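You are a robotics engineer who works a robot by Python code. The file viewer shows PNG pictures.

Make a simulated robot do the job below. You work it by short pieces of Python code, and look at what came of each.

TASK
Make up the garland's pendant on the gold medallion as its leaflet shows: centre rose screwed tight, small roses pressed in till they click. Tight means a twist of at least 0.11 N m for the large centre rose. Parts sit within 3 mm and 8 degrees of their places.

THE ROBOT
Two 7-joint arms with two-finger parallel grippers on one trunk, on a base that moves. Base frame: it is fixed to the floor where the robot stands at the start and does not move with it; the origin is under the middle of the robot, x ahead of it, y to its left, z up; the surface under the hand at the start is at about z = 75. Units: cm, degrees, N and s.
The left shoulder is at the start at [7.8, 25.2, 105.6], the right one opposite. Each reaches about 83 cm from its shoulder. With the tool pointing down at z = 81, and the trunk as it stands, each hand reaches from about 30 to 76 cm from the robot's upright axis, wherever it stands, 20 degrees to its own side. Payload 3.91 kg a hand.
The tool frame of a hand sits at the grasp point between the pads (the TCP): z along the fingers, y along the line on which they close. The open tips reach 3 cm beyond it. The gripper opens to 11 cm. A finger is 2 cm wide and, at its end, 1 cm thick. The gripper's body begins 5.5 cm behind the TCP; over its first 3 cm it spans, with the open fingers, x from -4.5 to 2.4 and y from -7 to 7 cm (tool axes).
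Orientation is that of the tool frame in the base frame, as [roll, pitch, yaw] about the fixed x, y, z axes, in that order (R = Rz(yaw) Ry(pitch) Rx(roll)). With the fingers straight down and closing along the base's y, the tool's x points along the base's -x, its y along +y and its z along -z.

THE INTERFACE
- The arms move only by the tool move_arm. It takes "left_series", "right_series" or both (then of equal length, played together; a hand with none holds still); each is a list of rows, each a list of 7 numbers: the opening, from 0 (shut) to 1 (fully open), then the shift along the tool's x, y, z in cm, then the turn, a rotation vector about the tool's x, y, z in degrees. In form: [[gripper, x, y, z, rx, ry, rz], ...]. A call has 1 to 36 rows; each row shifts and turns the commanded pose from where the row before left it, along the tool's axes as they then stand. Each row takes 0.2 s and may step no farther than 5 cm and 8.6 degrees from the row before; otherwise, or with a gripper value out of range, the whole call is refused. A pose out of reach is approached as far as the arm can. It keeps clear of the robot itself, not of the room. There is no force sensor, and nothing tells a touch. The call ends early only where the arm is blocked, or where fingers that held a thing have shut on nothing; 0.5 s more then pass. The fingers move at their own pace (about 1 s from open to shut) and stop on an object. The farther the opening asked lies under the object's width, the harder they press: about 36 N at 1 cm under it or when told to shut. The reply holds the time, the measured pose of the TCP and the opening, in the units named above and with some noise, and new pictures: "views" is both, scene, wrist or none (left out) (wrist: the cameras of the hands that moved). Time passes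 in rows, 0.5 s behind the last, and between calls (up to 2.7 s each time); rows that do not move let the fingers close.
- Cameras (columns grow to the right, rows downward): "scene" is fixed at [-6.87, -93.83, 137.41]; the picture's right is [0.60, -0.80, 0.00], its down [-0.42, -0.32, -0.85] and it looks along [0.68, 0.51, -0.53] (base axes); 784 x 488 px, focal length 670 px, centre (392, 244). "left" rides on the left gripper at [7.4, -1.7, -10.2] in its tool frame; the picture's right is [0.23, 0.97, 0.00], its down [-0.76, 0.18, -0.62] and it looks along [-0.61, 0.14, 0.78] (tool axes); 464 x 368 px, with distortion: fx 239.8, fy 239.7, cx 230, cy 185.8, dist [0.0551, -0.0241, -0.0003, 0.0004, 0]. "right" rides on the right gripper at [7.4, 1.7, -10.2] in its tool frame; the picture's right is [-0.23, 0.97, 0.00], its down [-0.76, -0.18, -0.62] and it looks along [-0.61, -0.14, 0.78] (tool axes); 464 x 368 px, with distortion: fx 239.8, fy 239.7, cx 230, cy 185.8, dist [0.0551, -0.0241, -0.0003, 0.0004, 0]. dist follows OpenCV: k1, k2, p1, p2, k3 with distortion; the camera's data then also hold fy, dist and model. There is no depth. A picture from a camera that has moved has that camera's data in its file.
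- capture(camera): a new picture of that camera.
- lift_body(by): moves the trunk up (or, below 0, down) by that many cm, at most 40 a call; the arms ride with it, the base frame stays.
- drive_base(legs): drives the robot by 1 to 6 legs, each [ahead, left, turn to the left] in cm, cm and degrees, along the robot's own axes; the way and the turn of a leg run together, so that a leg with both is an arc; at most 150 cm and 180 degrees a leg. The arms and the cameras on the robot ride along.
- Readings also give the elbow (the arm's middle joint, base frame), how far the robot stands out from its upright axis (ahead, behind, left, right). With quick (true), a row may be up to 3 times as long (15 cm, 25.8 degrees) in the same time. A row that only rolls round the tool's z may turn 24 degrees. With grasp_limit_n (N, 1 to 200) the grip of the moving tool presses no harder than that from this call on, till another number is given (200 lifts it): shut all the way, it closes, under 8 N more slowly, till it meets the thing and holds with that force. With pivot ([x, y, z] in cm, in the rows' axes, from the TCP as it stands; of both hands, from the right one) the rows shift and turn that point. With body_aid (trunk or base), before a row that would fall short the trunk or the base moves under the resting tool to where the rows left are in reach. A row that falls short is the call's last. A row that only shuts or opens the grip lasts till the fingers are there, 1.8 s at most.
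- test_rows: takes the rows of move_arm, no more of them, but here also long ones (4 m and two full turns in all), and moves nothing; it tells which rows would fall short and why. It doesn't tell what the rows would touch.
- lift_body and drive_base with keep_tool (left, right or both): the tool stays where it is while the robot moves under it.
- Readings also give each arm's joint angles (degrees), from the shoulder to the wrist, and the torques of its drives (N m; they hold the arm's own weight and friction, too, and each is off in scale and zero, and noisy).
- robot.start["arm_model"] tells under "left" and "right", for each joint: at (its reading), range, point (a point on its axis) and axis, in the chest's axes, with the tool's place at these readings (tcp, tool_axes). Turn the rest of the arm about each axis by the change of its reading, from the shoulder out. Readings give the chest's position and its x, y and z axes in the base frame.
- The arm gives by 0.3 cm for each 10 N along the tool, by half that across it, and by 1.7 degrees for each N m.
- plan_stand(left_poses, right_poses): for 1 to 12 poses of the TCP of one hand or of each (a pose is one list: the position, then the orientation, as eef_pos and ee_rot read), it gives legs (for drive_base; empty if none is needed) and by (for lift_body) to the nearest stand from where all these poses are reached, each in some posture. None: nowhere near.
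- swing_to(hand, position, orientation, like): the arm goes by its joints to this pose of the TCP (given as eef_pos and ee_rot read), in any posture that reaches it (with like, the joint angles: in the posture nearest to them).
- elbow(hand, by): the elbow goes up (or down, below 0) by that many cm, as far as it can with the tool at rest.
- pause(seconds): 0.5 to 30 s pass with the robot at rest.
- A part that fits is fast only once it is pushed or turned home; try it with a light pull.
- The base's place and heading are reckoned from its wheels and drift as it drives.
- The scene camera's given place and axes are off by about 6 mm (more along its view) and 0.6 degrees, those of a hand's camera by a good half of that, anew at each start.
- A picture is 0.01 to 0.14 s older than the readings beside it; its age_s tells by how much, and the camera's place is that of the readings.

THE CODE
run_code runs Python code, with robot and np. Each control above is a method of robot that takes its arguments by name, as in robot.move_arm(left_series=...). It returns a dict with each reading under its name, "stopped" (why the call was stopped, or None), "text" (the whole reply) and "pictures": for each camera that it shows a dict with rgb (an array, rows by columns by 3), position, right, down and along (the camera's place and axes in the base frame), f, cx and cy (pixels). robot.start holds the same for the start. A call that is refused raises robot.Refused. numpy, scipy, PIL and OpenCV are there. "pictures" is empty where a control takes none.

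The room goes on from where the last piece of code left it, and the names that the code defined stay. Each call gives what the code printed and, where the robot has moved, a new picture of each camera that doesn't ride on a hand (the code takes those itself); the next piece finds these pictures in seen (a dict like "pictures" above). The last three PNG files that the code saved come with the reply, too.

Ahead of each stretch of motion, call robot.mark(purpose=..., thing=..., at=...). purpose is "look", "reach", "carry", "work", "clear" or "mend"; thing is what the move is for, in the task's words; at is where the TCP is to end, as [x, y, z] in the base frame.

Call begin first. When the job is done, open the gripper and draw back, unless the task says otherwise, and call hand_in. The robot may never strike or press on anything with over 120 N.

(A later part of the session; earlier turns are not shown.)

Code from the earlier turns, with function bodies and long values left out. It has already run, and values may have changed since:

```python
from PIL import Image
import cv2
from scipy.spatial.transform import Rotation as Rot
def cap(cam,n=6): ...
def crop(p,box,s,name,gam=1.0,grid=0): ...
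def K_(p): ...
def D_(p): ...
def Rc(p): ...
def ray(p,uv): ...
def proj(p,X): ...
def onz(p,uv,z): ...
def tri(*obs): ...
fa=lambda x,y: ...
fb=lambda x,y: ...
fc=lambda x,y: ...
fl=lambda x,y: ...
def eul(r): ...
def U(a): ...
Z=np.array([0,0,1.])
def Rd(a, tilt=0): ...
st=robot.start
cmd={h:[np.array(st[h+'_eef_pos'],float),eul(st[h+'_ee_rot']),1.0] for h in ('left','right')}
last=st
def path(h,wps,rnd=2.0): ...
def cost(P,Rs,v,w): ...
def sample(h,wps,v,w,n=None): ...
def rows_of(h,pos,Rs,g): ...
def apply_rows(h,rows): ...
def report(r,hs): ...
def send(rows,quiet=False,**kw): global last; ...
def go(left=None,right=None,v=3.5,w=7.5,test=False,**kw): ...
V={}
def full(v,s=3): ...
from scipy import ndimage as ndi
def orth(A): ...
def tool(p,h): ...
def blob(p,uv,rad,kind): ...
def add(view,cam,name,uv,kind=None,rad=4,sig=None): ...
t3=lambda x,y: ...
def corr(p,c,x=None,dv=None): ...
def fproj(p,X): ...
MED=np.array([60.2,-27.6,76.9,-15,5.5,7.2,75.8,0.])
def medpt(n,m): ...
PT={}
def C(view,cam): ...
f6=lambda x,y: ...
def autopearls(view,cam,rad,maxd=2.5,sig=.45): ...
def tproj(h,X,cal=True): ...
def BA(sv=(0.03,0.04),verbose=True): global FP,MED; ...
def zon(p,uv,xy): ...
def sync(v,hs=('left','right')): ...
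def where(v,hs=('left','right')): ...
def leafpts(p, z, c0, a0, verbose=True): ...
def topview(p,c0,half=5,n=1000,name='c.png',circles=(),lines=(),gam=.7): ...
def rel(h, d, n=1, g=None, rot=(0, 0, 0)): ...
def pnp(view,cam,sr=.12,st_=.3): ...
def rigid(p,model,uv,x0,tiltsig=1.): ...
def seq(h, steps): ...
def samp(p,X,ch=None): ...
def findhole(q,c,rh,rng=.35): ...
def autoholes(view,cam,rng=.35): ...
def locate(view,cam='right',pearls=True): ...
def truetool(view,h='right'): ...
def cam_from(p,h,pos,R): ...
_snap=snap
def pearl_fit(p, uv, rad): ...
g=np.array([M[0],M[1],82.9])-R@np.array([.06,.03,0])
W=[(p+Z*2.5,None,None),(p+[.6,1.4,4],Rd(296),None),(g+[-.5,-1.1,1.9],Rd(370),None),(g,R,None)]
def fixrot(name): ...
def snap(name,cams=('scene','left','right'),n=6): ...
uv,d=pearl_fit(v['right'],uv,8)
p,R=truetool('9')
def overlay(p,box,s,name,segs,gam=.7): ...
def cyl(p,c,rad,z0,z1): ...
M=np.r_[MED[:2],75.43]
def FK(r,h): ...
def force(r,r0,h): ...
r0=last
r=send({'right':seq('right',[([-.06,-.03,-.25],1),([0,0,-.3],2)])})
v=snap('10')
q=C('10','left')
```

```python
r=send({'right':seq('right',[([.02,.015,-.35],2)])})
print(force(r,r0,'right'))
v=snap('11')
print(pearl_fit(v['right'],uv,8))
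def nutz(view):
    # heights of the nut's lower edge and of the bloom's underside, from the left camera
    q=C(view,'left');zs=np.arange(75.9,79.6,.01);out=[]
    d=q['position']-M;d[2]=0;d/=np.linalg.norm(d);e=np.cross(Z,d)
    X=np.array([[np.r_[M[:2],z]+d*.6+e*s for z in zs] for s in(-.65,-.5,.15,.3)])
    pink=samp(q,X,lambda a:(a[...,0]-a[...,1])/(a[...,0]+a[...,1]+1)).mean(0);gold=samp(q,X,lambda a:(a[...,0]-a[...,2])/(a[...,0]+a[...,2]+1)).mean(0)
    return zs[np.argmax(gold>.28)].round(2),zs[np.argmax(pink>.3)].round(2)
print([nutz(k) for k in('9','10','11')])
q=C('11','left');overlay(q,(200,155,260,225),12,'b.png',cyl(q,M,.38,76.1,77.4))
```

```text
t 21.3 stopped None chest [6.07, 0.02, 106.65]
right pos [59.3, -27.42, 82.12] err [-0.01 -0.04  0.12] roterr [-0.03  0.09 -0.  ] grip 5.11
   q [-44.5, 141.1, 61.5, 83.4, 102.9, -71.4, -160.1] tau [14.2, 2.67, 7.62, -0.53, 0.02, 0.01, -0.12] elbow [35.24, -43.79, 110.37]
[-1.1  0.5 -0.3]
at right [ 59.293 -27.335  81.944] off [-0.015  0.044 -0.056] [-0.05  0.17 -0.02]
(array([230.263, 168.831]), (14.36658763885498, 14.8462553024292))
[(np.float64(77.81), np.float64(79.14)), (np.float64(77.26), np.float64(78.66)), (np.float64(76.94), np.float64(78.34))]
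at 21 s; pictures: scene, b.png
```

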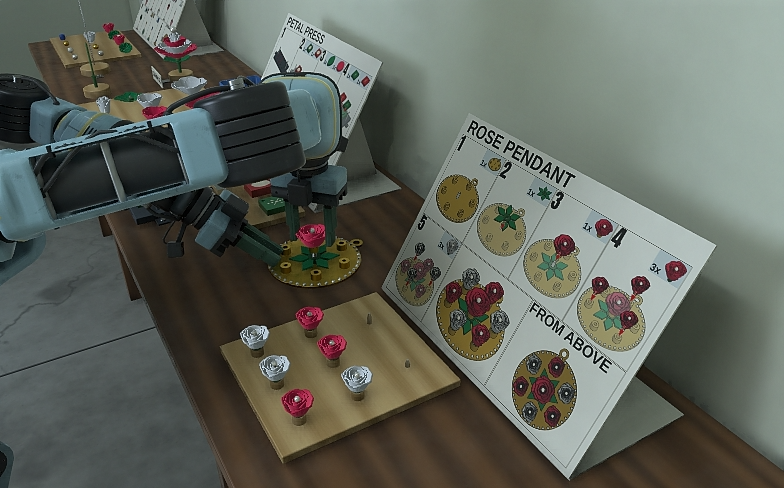

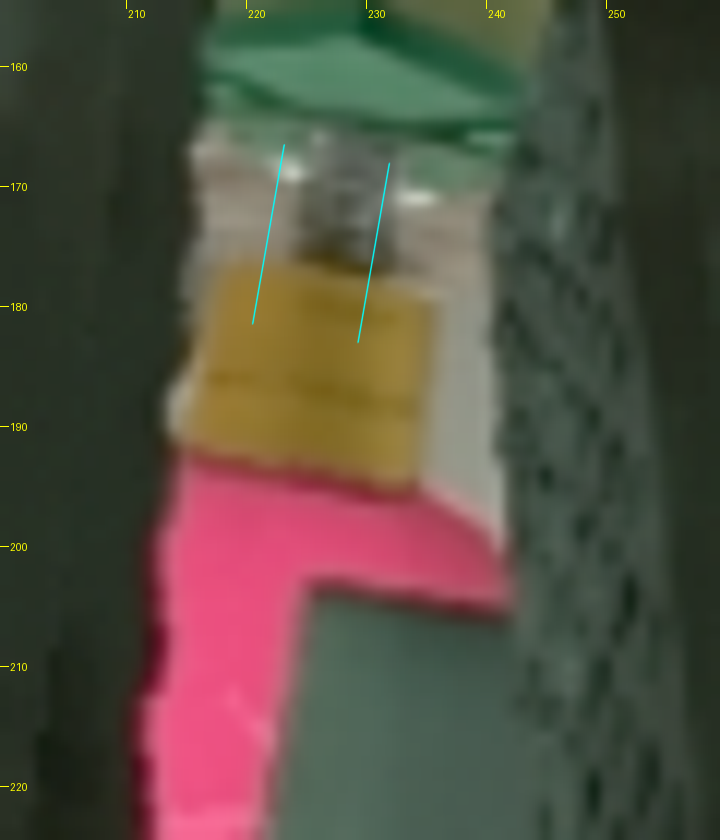

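```python
r=send({'right':seq('right',[([.01,.01,-.4],2)])})
print(force(r,r0,'right'))
v=snap('12')
print(pearl_fit(v['right'],uv,8),nutz('12'))
q=C('12','left');overlay(q,(200,155,260,225),12,'b.png',cyl(q,M,.38,76.1,77.4))
```

```text
t 21.9 stopped None chest [6.07, 0.02, 106.65]
right pos [59.29, -27.5, 81.63] err [-0.03 -0.13  0.03] roterr [-0.03  0.09 -0.  ] grip 5.11
   q [-45.0, 141.2, 61.3, 83.3, 102.7, -70.9, -160.1] tau [14.05, 2.79, 7.41, -1.15, 0.0, 0.09, -0.08] elbow [35.27, -44.15, 110.64]
[-0.2  0.2 -0.9]
at right [ 59.209 -27.433  81.605] off [-0.109 -0.064  0.005] [-0.1   0.25 -0.03]
(array([230.272, 168.807]), (14.38004207611084, 14.812743186950684)) (np.float64(76.49), np.float64(77.86))
at 22 s; pictures: scene, b.png
```

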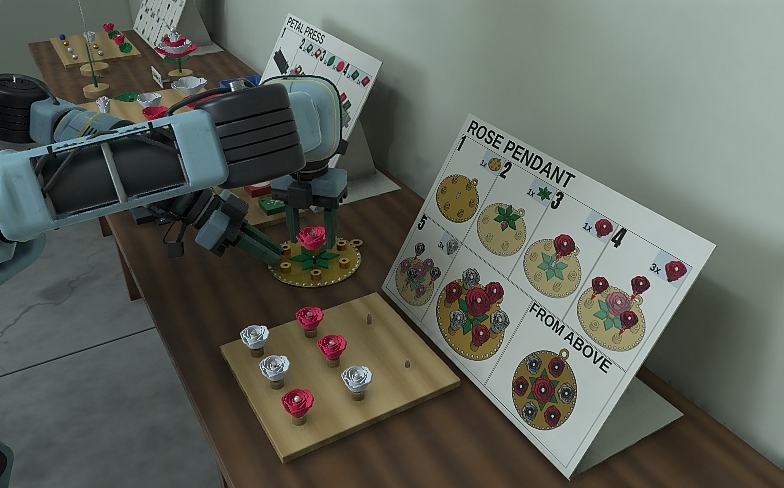

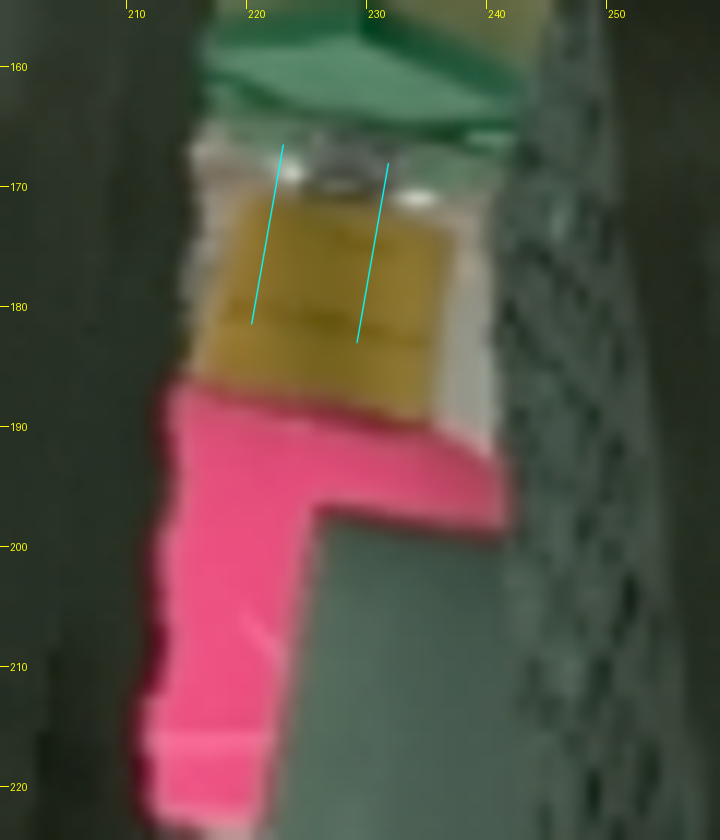

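```python
robot.mark(purpose='work',thing='screw the large centre rose tight',at=[M[0],M[1],81.15])
r=send({'right':seq('right',[([0.01,0,-.2],1,None,(0,0,8)),([0,0,0],4,None,(0,0,80))])})
print(force(r,r0,'right'))
v=snap('13')
print(pearl_fit(v['right'],uv,8),nutz('13'))
def show(k):
    v=V[k];q=C(k,'left');overlay(q,(190,145,270,225),9,'b.png',cyl(q,M,.38,76.1,77.4));crop(v['right'],(90,0,370,240),3.5,'c.png',1,20);crop(v['scene'],(180,140,400,300),4.5,'a.png',.7,20)
show('13')
```

```text
t 23.3 stopped None chest [6.05, 0.04, 106.65]
right pos [59.42, -27.38, 81.45] err [ 0.09 -0.01  0.05] roterr [ 0.24  0.2  -0.1 ] grip 5.11
   q [-41.9, 143.0, 55.5, 82.9, 106.9, -67.5, -73.3] tau [14.47, 1.52, 5.86, -2.12, -0.62, -0.14, -0.18] elbow [35.29, -43.47, 111.43]
[ 0.9 -3.5 -1.6]
at right [ 59.417 -27.491  81.423] off [ 0.089 -0.122  0.023] [ 0.22  0.18 -0.  ]
(array([230.457, 168.682]), (13.966656684875488, 14.959121704101562)) (np.float64(76.43), np.float64(77.76))
at 23 s; pictures: scene, b.png, c.png, a.png
```

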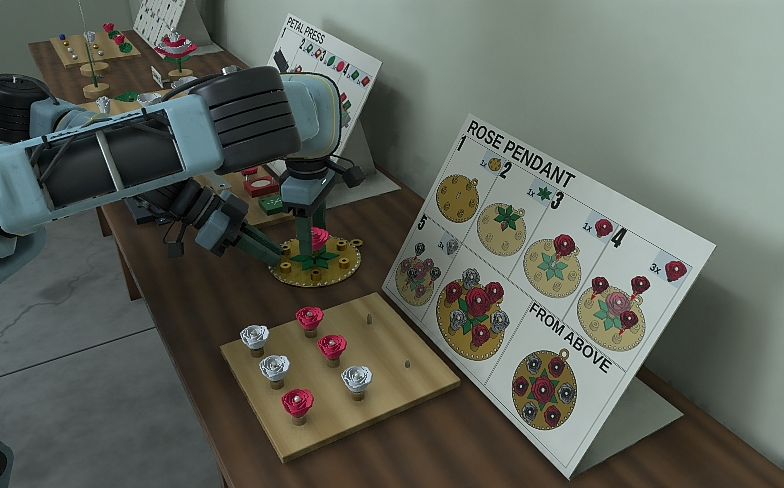

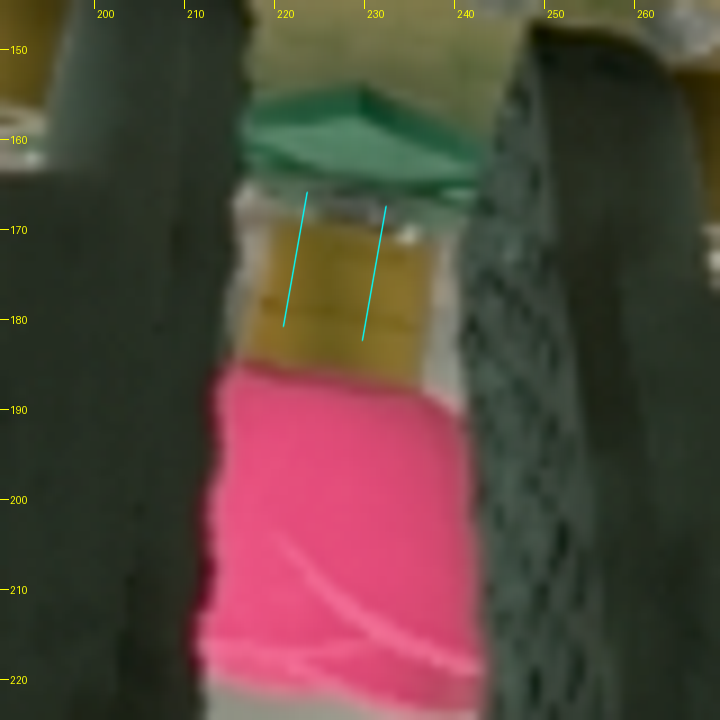

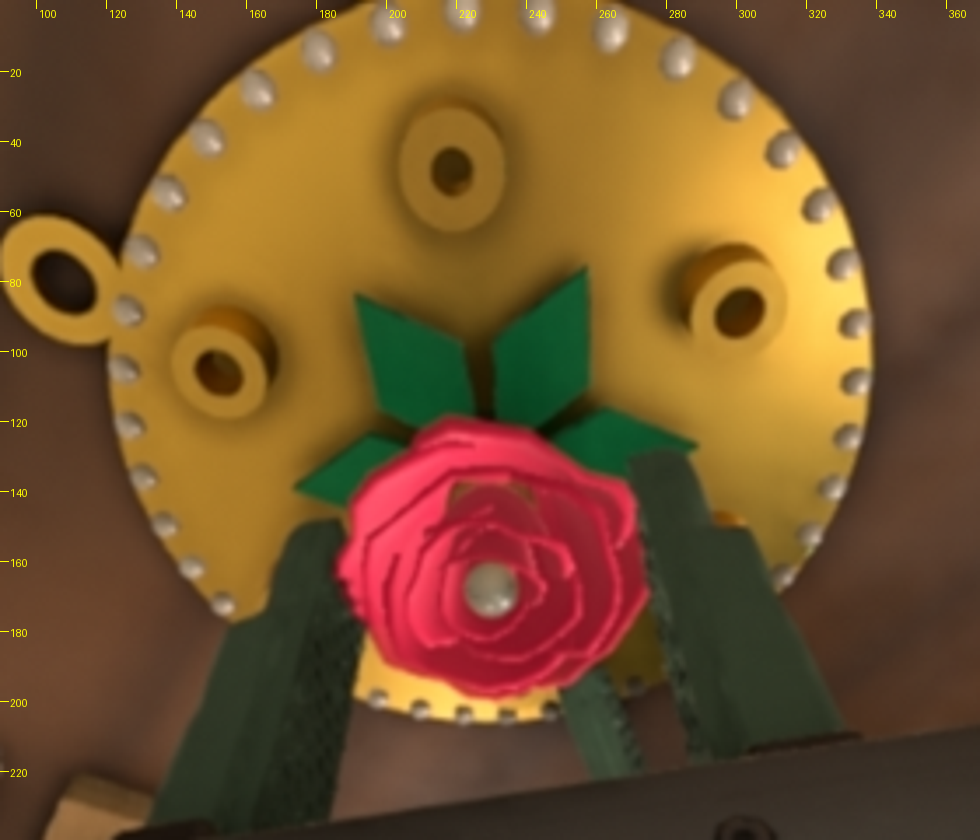

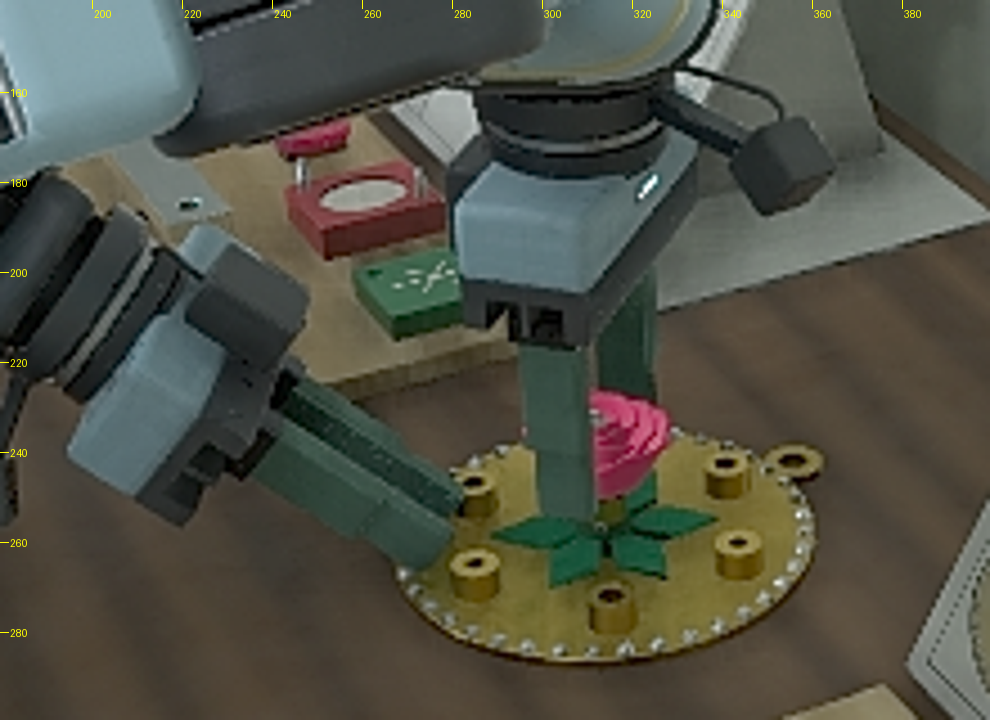

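```python
LFIX={k:V['12']['left'][k] for k in('position','right','down','along')}
def snapL(k):
    v=snap(k);v['left'].update(LFIX);return v
V['13']['left'].update(LFIX);print(nutz('13'))
r=send({'right':seq('right',[([-0.03,0.03,-.06],1,None,(0,0,8)),([0,0,0],5,None,(0,0,110))])},grasp_limit_n=8)
print(force(r,r0,'right'))
v=snapL('14')
print(pearl_fit(v['right'],uv,8),nutz('14'));show('14')
```

```text
(np.float64(76.36), np.float64(77.69))
t 25.0 stopped None chest [6.19, 0.16, 106.5]
right pos [59.43, -27.41, 81.4] err [ 0.13 -0.07  0.06] roterr [ 0.29 -0.13 -0.2 ] grip 5.12
   q [-40.9, 143.3, 54.0, 83.2, 107.6, -66.4, 44.8] tau [14.17, 2.49, 6.51, -0.78, 0.17, -0.12, -0.12] elbow [35.3, -42.84, 111.86]
[-1.7 -0.4 -1. ]
at right [ 59.39  -27.423  81.387] off [ 0.091 -0.084  0.047] [ 0.17 -0.11 -0.21]
(array([230.335, 168.423]), (12.767478942871094, 13.56872272491455)) (np.float64(76.32), np.float64(77.65))
at 25 s; pictures: scene, b.png, c.png, a.png
```

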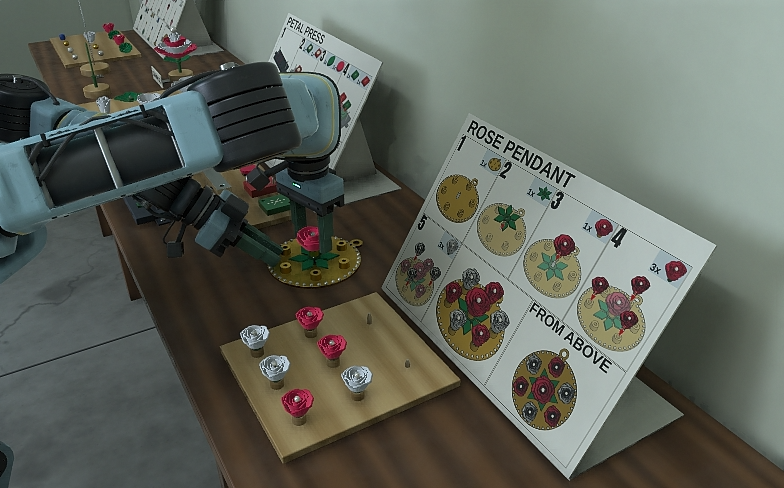

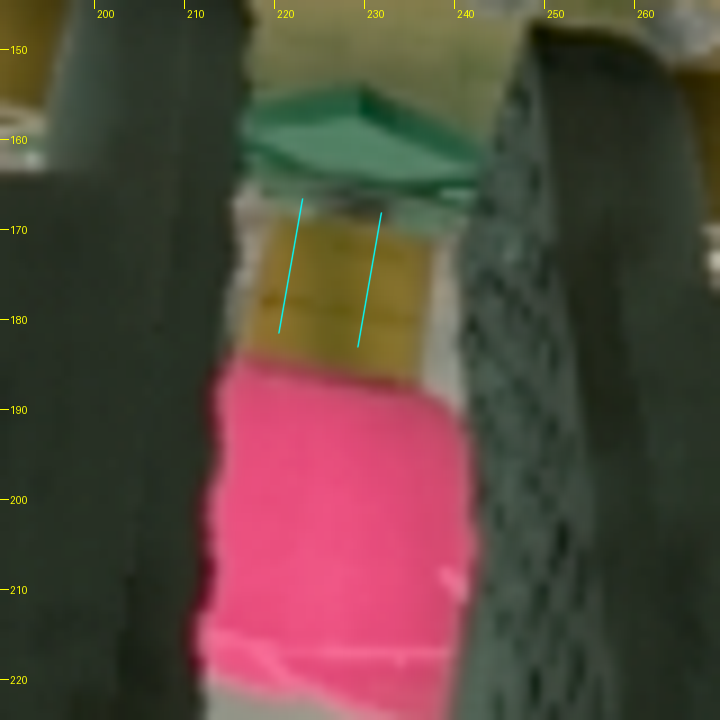

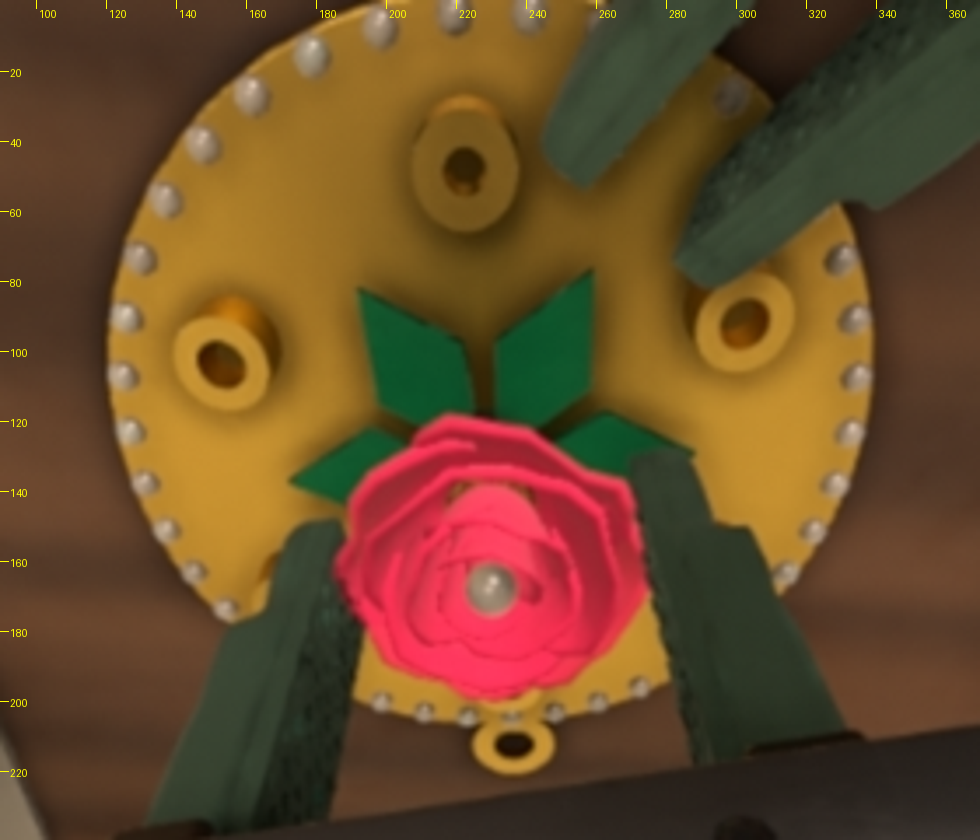

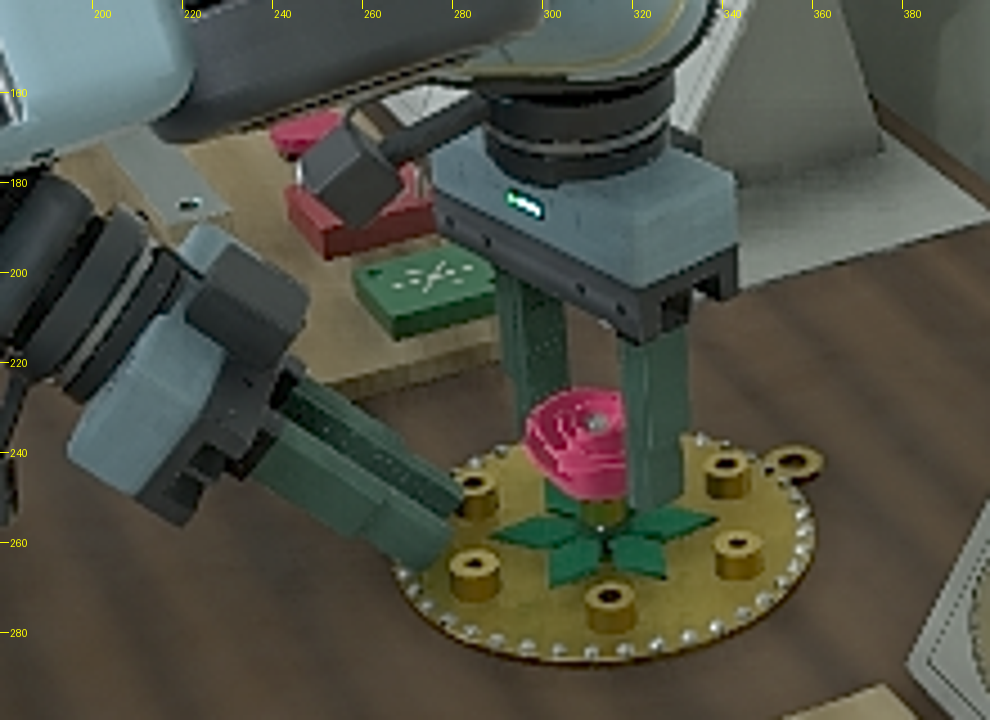

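```python
r=send({'right':seq('right',[([0,0,-.05],1,None,(0,0,8)),([0,0,0],5,None,(0,0,110))])})
print(force(r,r0,'right'))
v=snapL('15')
print(pearl_fit(v['right'],uv,8),nutz('15'));show('15')
```

```text
t 26.8 stopped None chest [6.16, -0.09, 106.75]
right pos [59.34, -27.53, 81.31] err [ 0.04 -0.19  0.02] roterr [-0.03 -0.22 -0.1 ] grip 5.12
   q [-40.6, 143.6, 52.9, 83.4, 107.9, -65.7, 162.8] tau [12.97, 2.35, 6.76, -0.83, 0.35, -0.33, -0.2] elbow [35.06, -43.05, 112.12]
[-2.6 -0.2 -1.5]
at right [ 59.404 -27.546  81.286] off [ 0.106 -0.207 -0.004] [-0.1  -0.13  0.02]
(array([230.129, 168.79 ]), (13.879409790039062, 14.469340324401855)) (np.float64(76.25), np.float64(77.6))
at 27 s; pictures: scene, b.png, c.png, a.png
```

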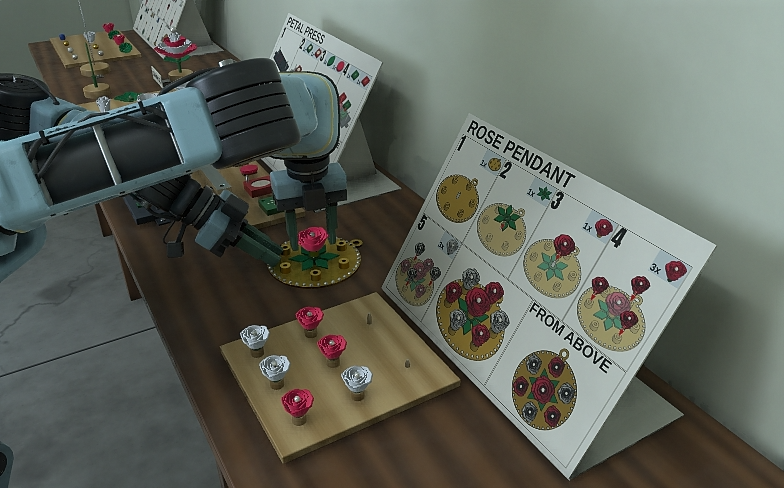

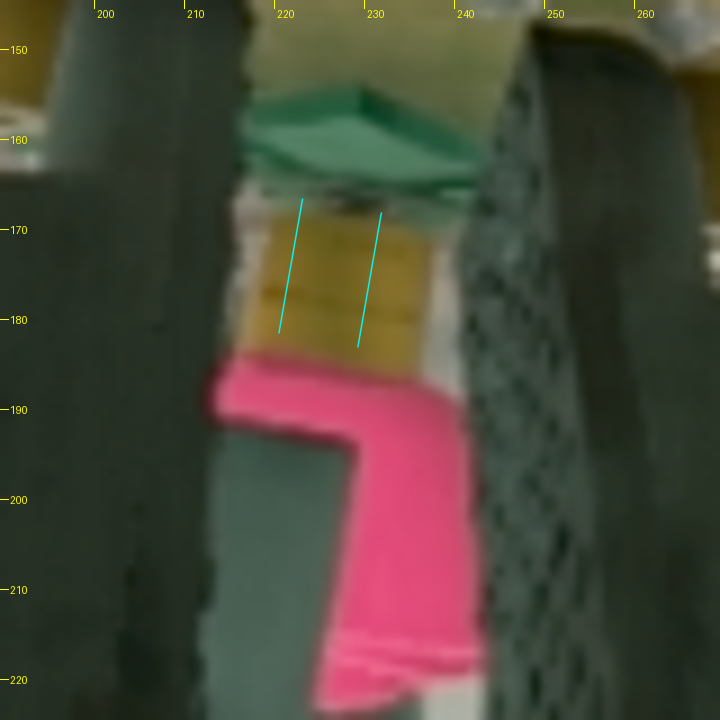

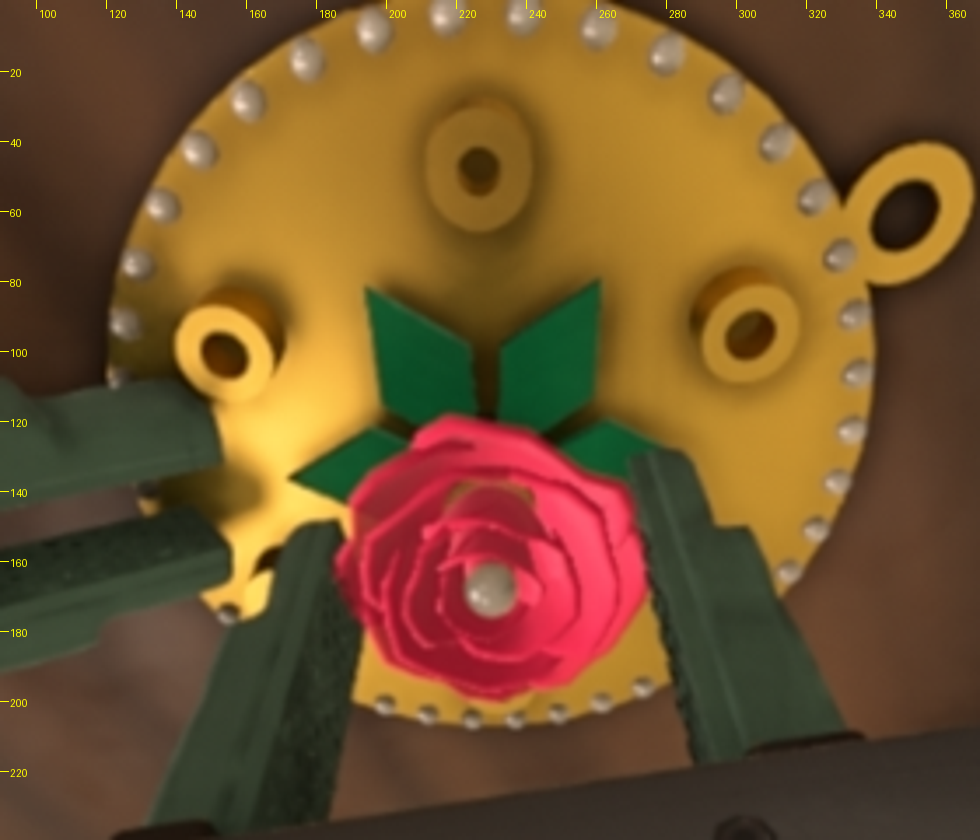

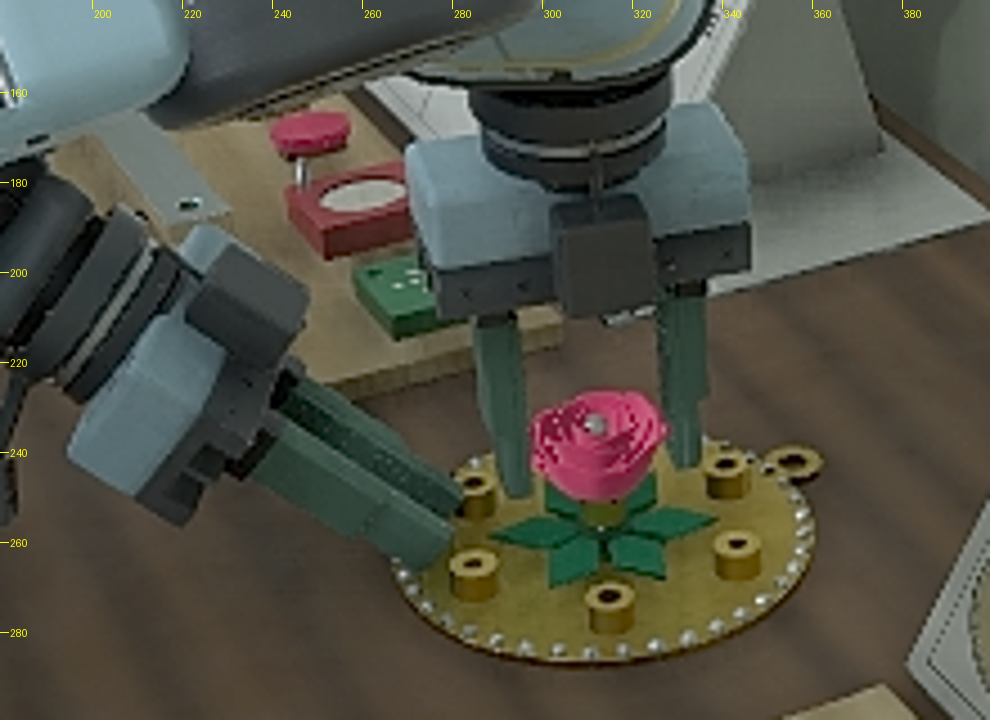

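```python
r=send({'right':seq('right',[([0,0,0],1,.58),([0,0,0],14,.58,(0,0,-324)),([0,0,0],1,0),([0,0,-.1],1,0,(0,0,8)),([0,0,0],7,0,(0,0,150))])})
print(force(r,r0,'right'))
v=snapL('16')
print(pearl_fit(v['right'],uv,8),nutz('16'));show('16')
```

```text
t 33.5 stopped None chest [6.19, 0.1, 106.52]
right pos [59.26, -27.48, 81.23] err [-0.04 -0.14  0.04] roterr [-0.07  0.07 -0.2 ] grip 5.21
   q [-46.5, 140.7, 63.4, 83.3, 101.1, -71.7, -1.6] tau [13.48, 1.23, 7.05, -0.26, 0.17, 0.01, -0.07] elbow [34.92, -44.38, 109.42]
[-1.7  0.2 -1.5]
at right [ 59.409 -27.341  81.261] off [ 0.111 -0.002  0.071] [ 0.13 -0.03 -0.2 ]
(array([230.661, 169.355]), (13.560975074768066, 14.331217765808105)) (np.float64(76.16), np.float64(77.56))
at 33 s; pictures: scene, b.png, c.png, a.png
```

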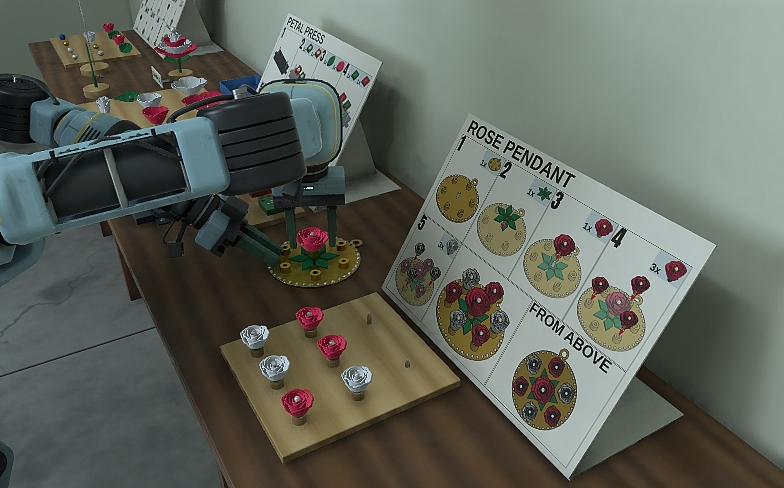

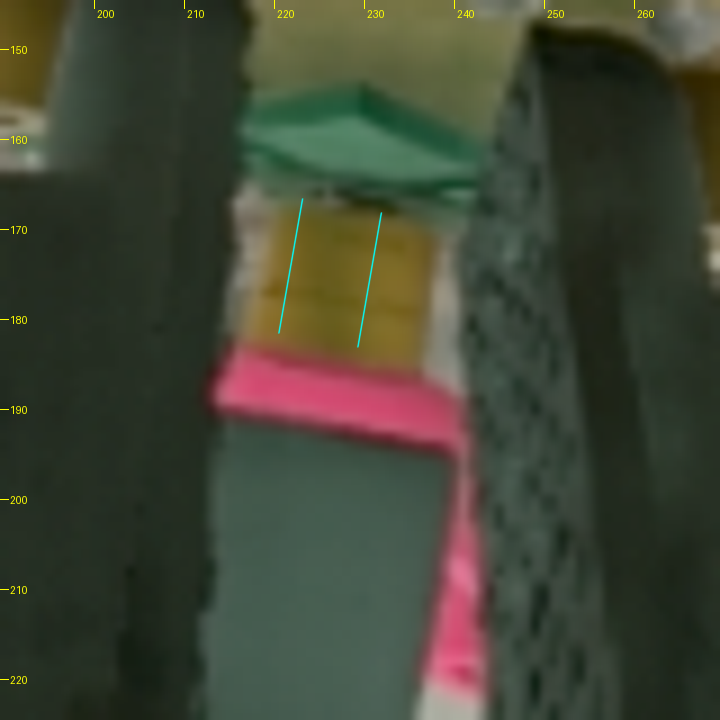

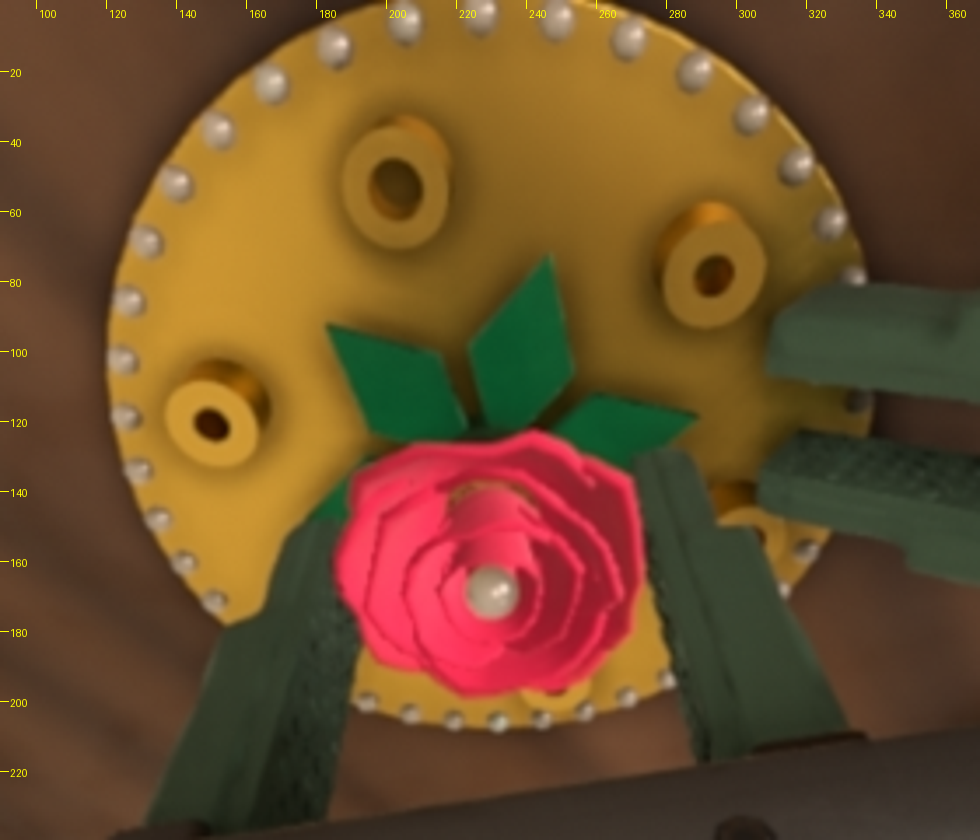

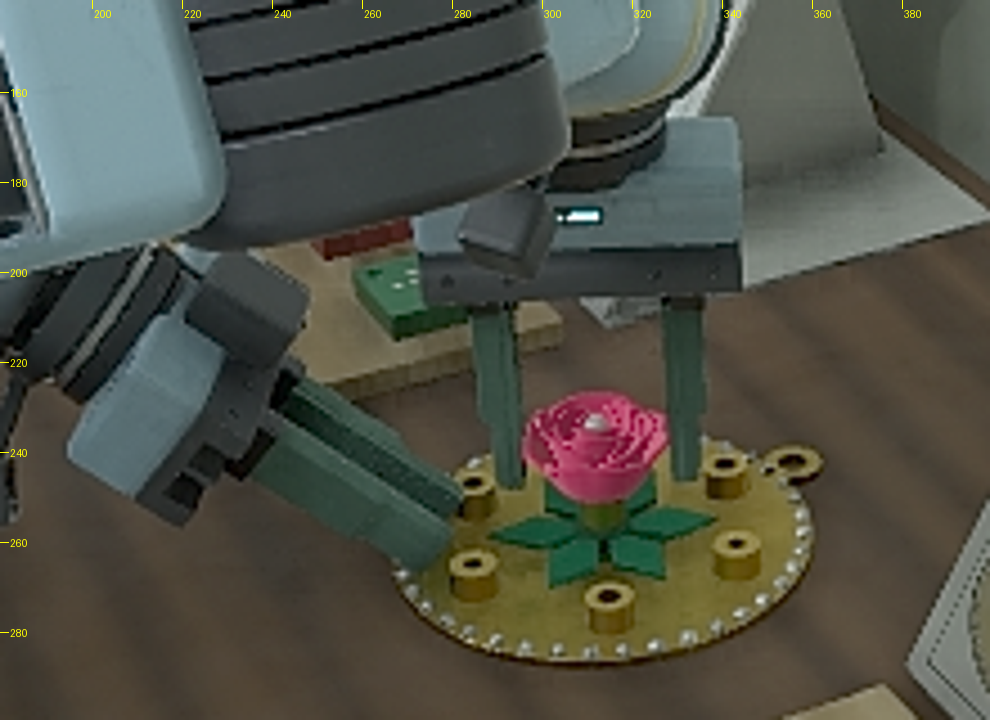

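```python
def rose_prof(view,z=1.4,rmax=3.6,rmin=1.5):
    t=tproj('right',None);t['rgb']=V[view]['right']['rgb'];an=np.arange(0,360,1.);rr=np.arange(rmin,rmax,.02)
    X=np.array([U(a) for a in an])[:,None]*rr[None,:,None]+[0,0,z]
    m=samp(t,X,lambda a:(((a[...,2]-a[...,1])>0)&(a[...,0]>1.4*a[...,1])).astype(np.float32))
    return rmin+m.sum(1)*.02
def slip(a,b):
    A,Bq=rose_prof(a),rose_prof(b);hp=lambda x:x-ndi.gaussian_filter1d(x,20,mode='wrap')
    A,Bq=hp(A),hp(Bq);c=[np.dot(np.roll(A,k),Bq) for k in range(-90,30)];return int(np.argmax(c))-90
def med_scene(view):
    q=C(view,'scene');out=[]
    for i in(0,3,4,5):
        X=medpt('s%d'%i,MED);b=blob(q,fproj(q,X)[0],3,'dark');out.append((onz(q,b,MED[2])-X)[:2].round(2).tolist())
    return out
def star_angle(view,cam='right'):
    q=C(view,cam);an=np.arange(0,360,.5);rr=np.arange(3.0,4.0,.05)
    X=np.array([U(a) for a in an])[:,None]*rr[None,:,None]+np.r_[MED[:2],75.98]
    m=np.nan_to_num(samp(q,X,lambda a:((a[...,1]>2*a[...,0])&(a[...,1]>40)).astype(np.float32))).mean(1);out=[]
    for k in range(6):
        d=(an-(MED[3]+30+60*k)+180)%360-180;w=m*(abs(d)<28)
        if w.sum()*.5>11: out.append(round(float((w*d).sum()/w.sum()),1))
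    return out
print([ (k,star_angle(k)) for k in('6','9','14','15','16')],med_scene('16'),slip('14','15'))
for i in range(3):
    r=send({'right':seq('right',[([0,0,-.02],1,0,(0,0,8)),([0,0,0],2,0,(0,0,47))])},quiet=True)
    k='17_%d'%i;v=snapL(k);s=slip('16',k);tq=r['right_joint torques'][6];sa=star_angle(k)
    print(k,r['right_joint angles'][6],'tau7',tq,'slip',s,'star',sa,nutz(k),med_scene(k))
    if r['stopped'] or abs(tq+.12)>.13 or abs(s)>3 or (sa and abs(np.median(sa))>2.5): break
show(k)
```

```text
[('6', [1.3, 1.4, -0.2, -0.9, -1.2]), ('9', [-1.0, -1.2, 0.9]), ('14', [2.6, -3.5, -5.8]), ('15', [2.0, -0.3, -2.6]), ('16', [4.4, -0.9, -4.9])] [[-0.18, 0.02], [-0.18, 0.05], [-0.2, 0.0], [-0.22, -0.02]] 0
at right [ 59.274 -27.318  81.17 ] off [-0.025  0.021  0.   ] [ 0.08 -0.12 -0.02]
17_0 53.0 tau7 -0.08 slip 1 star [1.8, -3.6] (np.float64(76.14), np.float64(77.53)) [[-0.18, 0.02], [-0.2, 0.05], [-0.21, -0.01], [-0.24, -0.03]]
at right [ 59.402 -27.423  81.106] off [ 0.104 -0.084 -0.044] [ 0.27 -0.07 -0.09]
17_1 107.3 tau7 -0.01 slip 1 star [3.1, -1.2] (np.float64(76.1), np.float64(77.51)) [[-0.19, 0.03], [-0.2, 0.05], [-0.21, 0.0], [-0.24, -0.03]]
at right [ 59.248 -27.404  81.122] off [-0.05  -0.065 -0.008] [ 0.05 -0.04 -0.31]
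17_2 162.0 tau7 -0.07 slip -1 star [1.7, -0.2] (np.float64(76.08), np.float64(77.49)) [[-0.19, 0.03], [-0.21, 0.05], [-0.22, 0.0], [-0.25, -0.03]]
at 37 s; pictures: scene, b.png, c.png, a.png
```

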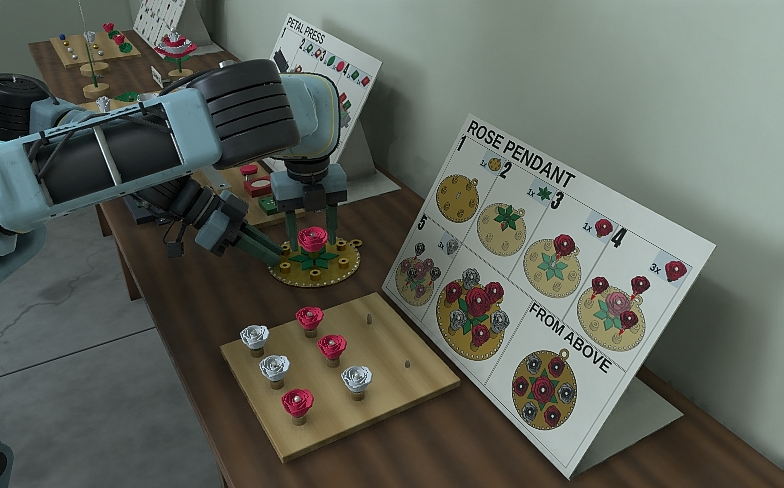

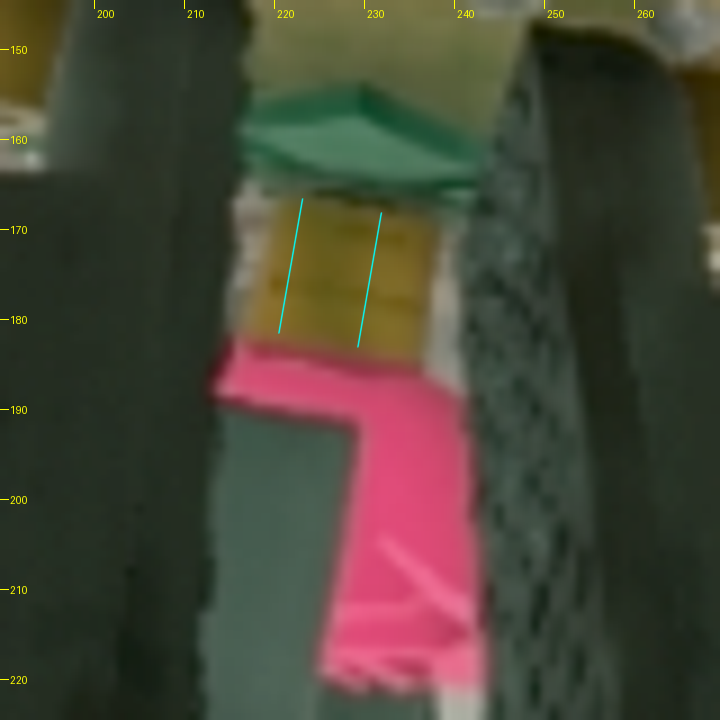

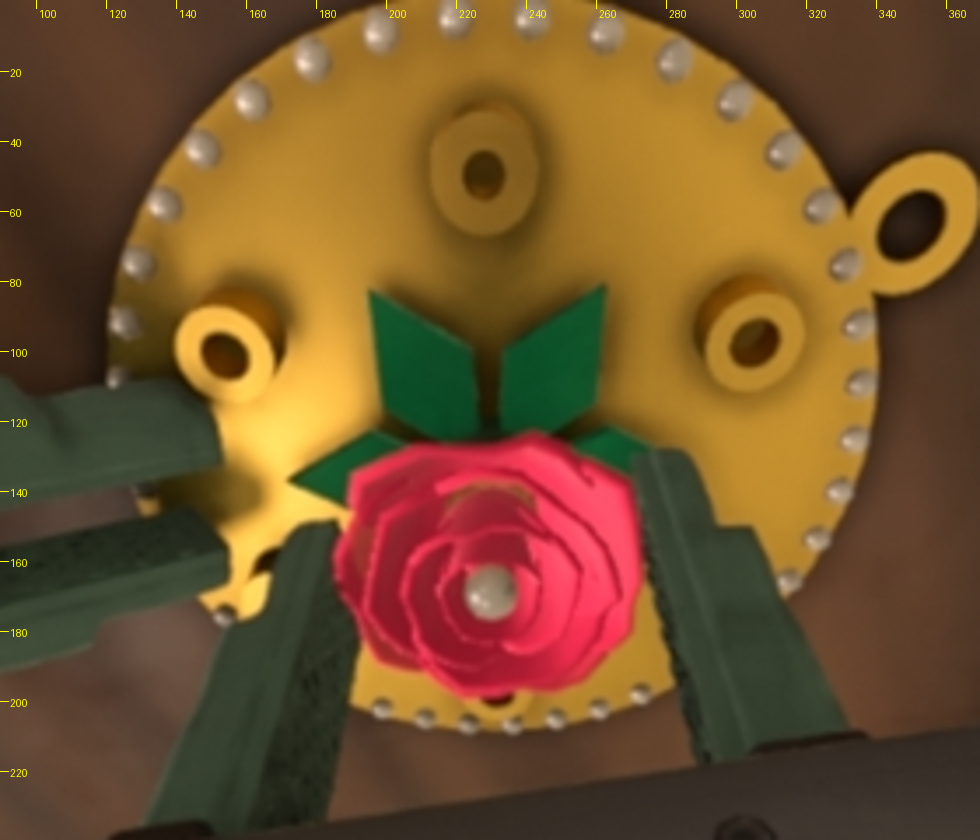

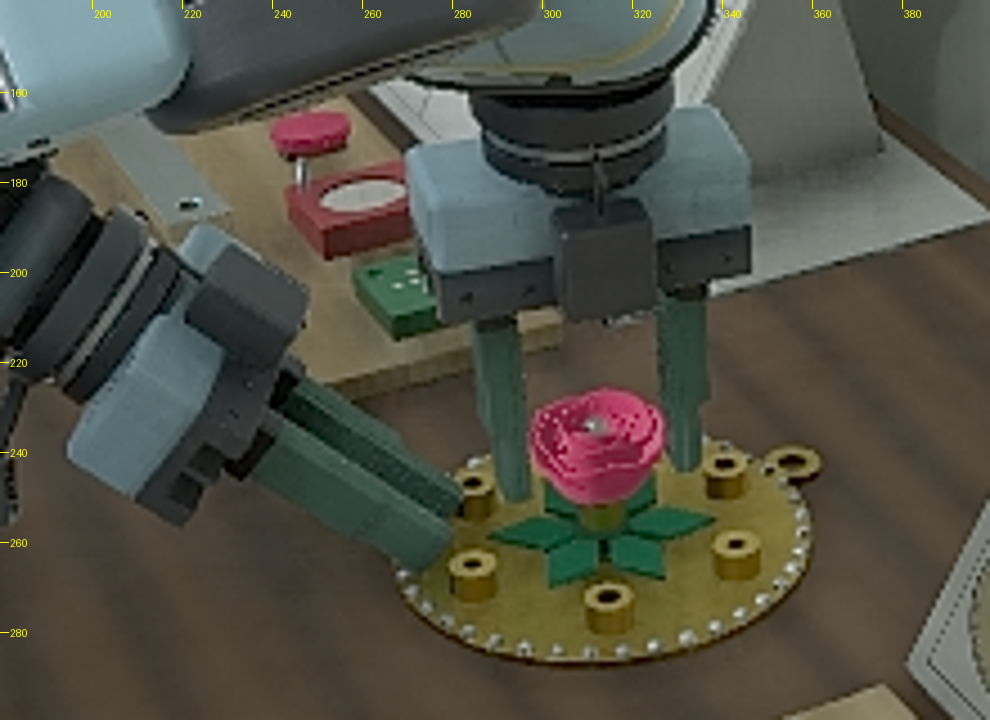

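```python
for k in('1','2','4','6','9','12','13','14','15'): print(k,med_scene(k))
r=send({'right':seq('right',[([0,0,0],1,.58),([0,0,0],14,.58,(0,0,-323)),([0,0,0],1,0),([0,0,-.06],1,0,(0,0,8)),([0,0,0],1,0,(0,0,22))])})
v=snapL('18');print(nutz('18'),star_angle('18'))
def tipu(view):
    a=V[view]['left']['rgb'].astype(float)[152:158,216:242];g=np.clip((a[...,1]-a[...,0])/(a[...,1]+a[...,0])-.15,0,None);return round(216.5+(g.sum(0)*np.arange(26)).sum()/g.sum(),2)
print([tipu(k) for k in('9','14','16','17_2','18')])
for i in range(7):
    if abs(last['right_joint torques'][6]+.1)>.14: break
    r=send({'right':seq('right',[([0,0,0],2,0,(0,0,40))])},quiet=True)
    k='19_%d'%i;v=snapL(k);s=slip('18',k);tq=r['right_joint torques'][6];sa=star_angle(k)
    print(k,r['right_joint angles'][6],'tau7',tq,'slip',s,'star',sa,tipu(k),nutz(k),med_scene(k))
    if r['stopped'] or abs(s)>3 or abs(tipu(k)-tipu('18'))>1.5 or abs(np.array(med_scene(k))-med_scene('18')).max()>.3: break
show(k)
```

```text
1 [[0.04, -0.15], [-0.01, 0.0], [-0.01, -0.02], [0.0, -0.04]]
2 [[0.13, 0.37], [-0.01, 0.01], [-0.15, 0.09], [0.63, 0.35]]
4 [[-0.06, -0.01], [-0.03, -0.0], [-0.06, -0.02], [-0.06, -0.0]]
6 [[0.04, -0.17], [-0.06, 0.0], [-0.07, -0.02], [-0.08, -0.0]]
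9 [[-0.09, 0.01], [-0.09, -0.0], [-0.08, -0.04], [-0.12, -0.01]]
12 [[-0.11, 0.01], [-0.1, 0.0], [-0.09, -0.04], [-0.12, -0.01]]
13 [[-0.14, 0.04], [-0.11, 0.01], [-0.14, -0.02], [-0.13, -0.02]]
14 [[-0.15, -0.01], [-0.15, 0.02], [-0.18, -0.01], [-0.18, -0.03]]
15 [[-0.16, -0.01], [-0.18, 0.05], [-0.2, -0.0], [-0.21, -0.05]]
t 42.1 stopped None chest [6.04, 0.06, 106.77]
right pos [59.2, -27.39, 81.26] err [-0.1  -0.05  0.19] roterr [-0.21 -0.06 -0.2 ] grip 5.23
   q [-50.3, 139.7, 68.8, 83.1, 97.5, -74.4, -129.0] tau [14.55, 0.67, 7.19, -0.56, -0.58, -0.07, -0.11] elbow [34.72, -44.61, 108.2]
at right [ 59.362 -27.381  81.11 ] off [ 0.064 -0.042  0.04 ] [-0.1  -0.04 -0.07]
(np.float64(76.08), np.float64(77.48)) [-1.0, -1.0]
[np.float64(227.11), np.float64(227.29), np.float64(227.12), np.float64(227.07), np.float64(226.93)]
at right [ 59.26  -27.464  81.085] off [-0.038 -0.125  0.015] [-0.15  0.06 -0.14]
19_0 -89.2 tau7 -0.03 slip -1 star [-1.0, -3.1] 227.0 (np.float64(76.06), np.float64(77.47)) [[-0.19, 0.03], [-0.21, 0.05], [-0.23, 0.01], [-0.26, -0.02]]
at right [ 59.201 -27.415  81.136] off [-0.097 -0.076  0.066] [-0.16  0.11 -0.2 ]
19_1 -49.3 tau7 -0.15 slip -2 star [-0.0, -2.9, -3.5] 227.21 (np.float64(76.04), np.float64(77.46)) [[-0.2, 0.01], [-0.21, 0.06], [-0.23, 0.0], [-0.25, -0.02]]
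at right [ 59.267 -27.497  81.083] off [-0.031 -0.157  0.013] [-0.2   0.29 -0.26]
19_2 -9.6 tau7 -0.05 slip -1 star [-1.0, -4.3] 227.29 (np.float64(76.04), np.float64(77.45)) [[-0.19, 0.02], [-0.21, 0.05], [-0.23, 0.01], [-0.25, -0.02]]
at right [ 59.445 -27.388  81.082] off [ 0.147 -0.048  0.012] [ 0.15  0.05 -0.43]
19_3 30.2 tau7 -0.08 slip -2 star [2.1, -2.6, -4.3] 227.21 (np.float64(76.05), np.float64(77.45)) [[-0.2, 0.02], [-0.2, 0.05], [-0.22, 0.0], [-0.26, -0.02]]
at right [ 59.293 -27.258  81.087] off [-0.005  0.081  0.017] [-0.01 -0.16 -0.29]
19_4 70.1 tau7 -0.11 slip -2 star [3.0, 0.9, -2.5] 227.16 (np.float64(76.06), np.float64(77.43)) [[-0.18, 0.04], [-0.18, 0.06], [-0.2, 0.0], [-0.21, 0.0]]
at right [ 59.383 -27.394  81.047] off [ 0.085 -0.055 -0.023] [ 0.17 -0.01  0.01]
19_5 109.3 tau7 -0.24 slip 0 star [2.6, -0.2, -4.6] 227.05 (np.float64(76.03), np.float64(77.4)) [[-0.18, 0.04], [-0.18, 0.06], [-0.2, 0.0], [-0.22, -0.01]]
at right [ 59.374 -27.42   81.114] off [ 0.076 -0.081  0.044] [-0.25  0.09 -0.26]
19_6 149.2 tau7 -0.09 slip -1 star [1.3, 1.1, 0.0] 227.25 (np.float64(76.03), np.float64(77.39)) [[-0.18, 0.03], [-0.19, 0.05], [-0.2, 0.0], [-0.23, -0.01]]
at 48 s; pictures: scene, b.png, c.png, a.png
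```

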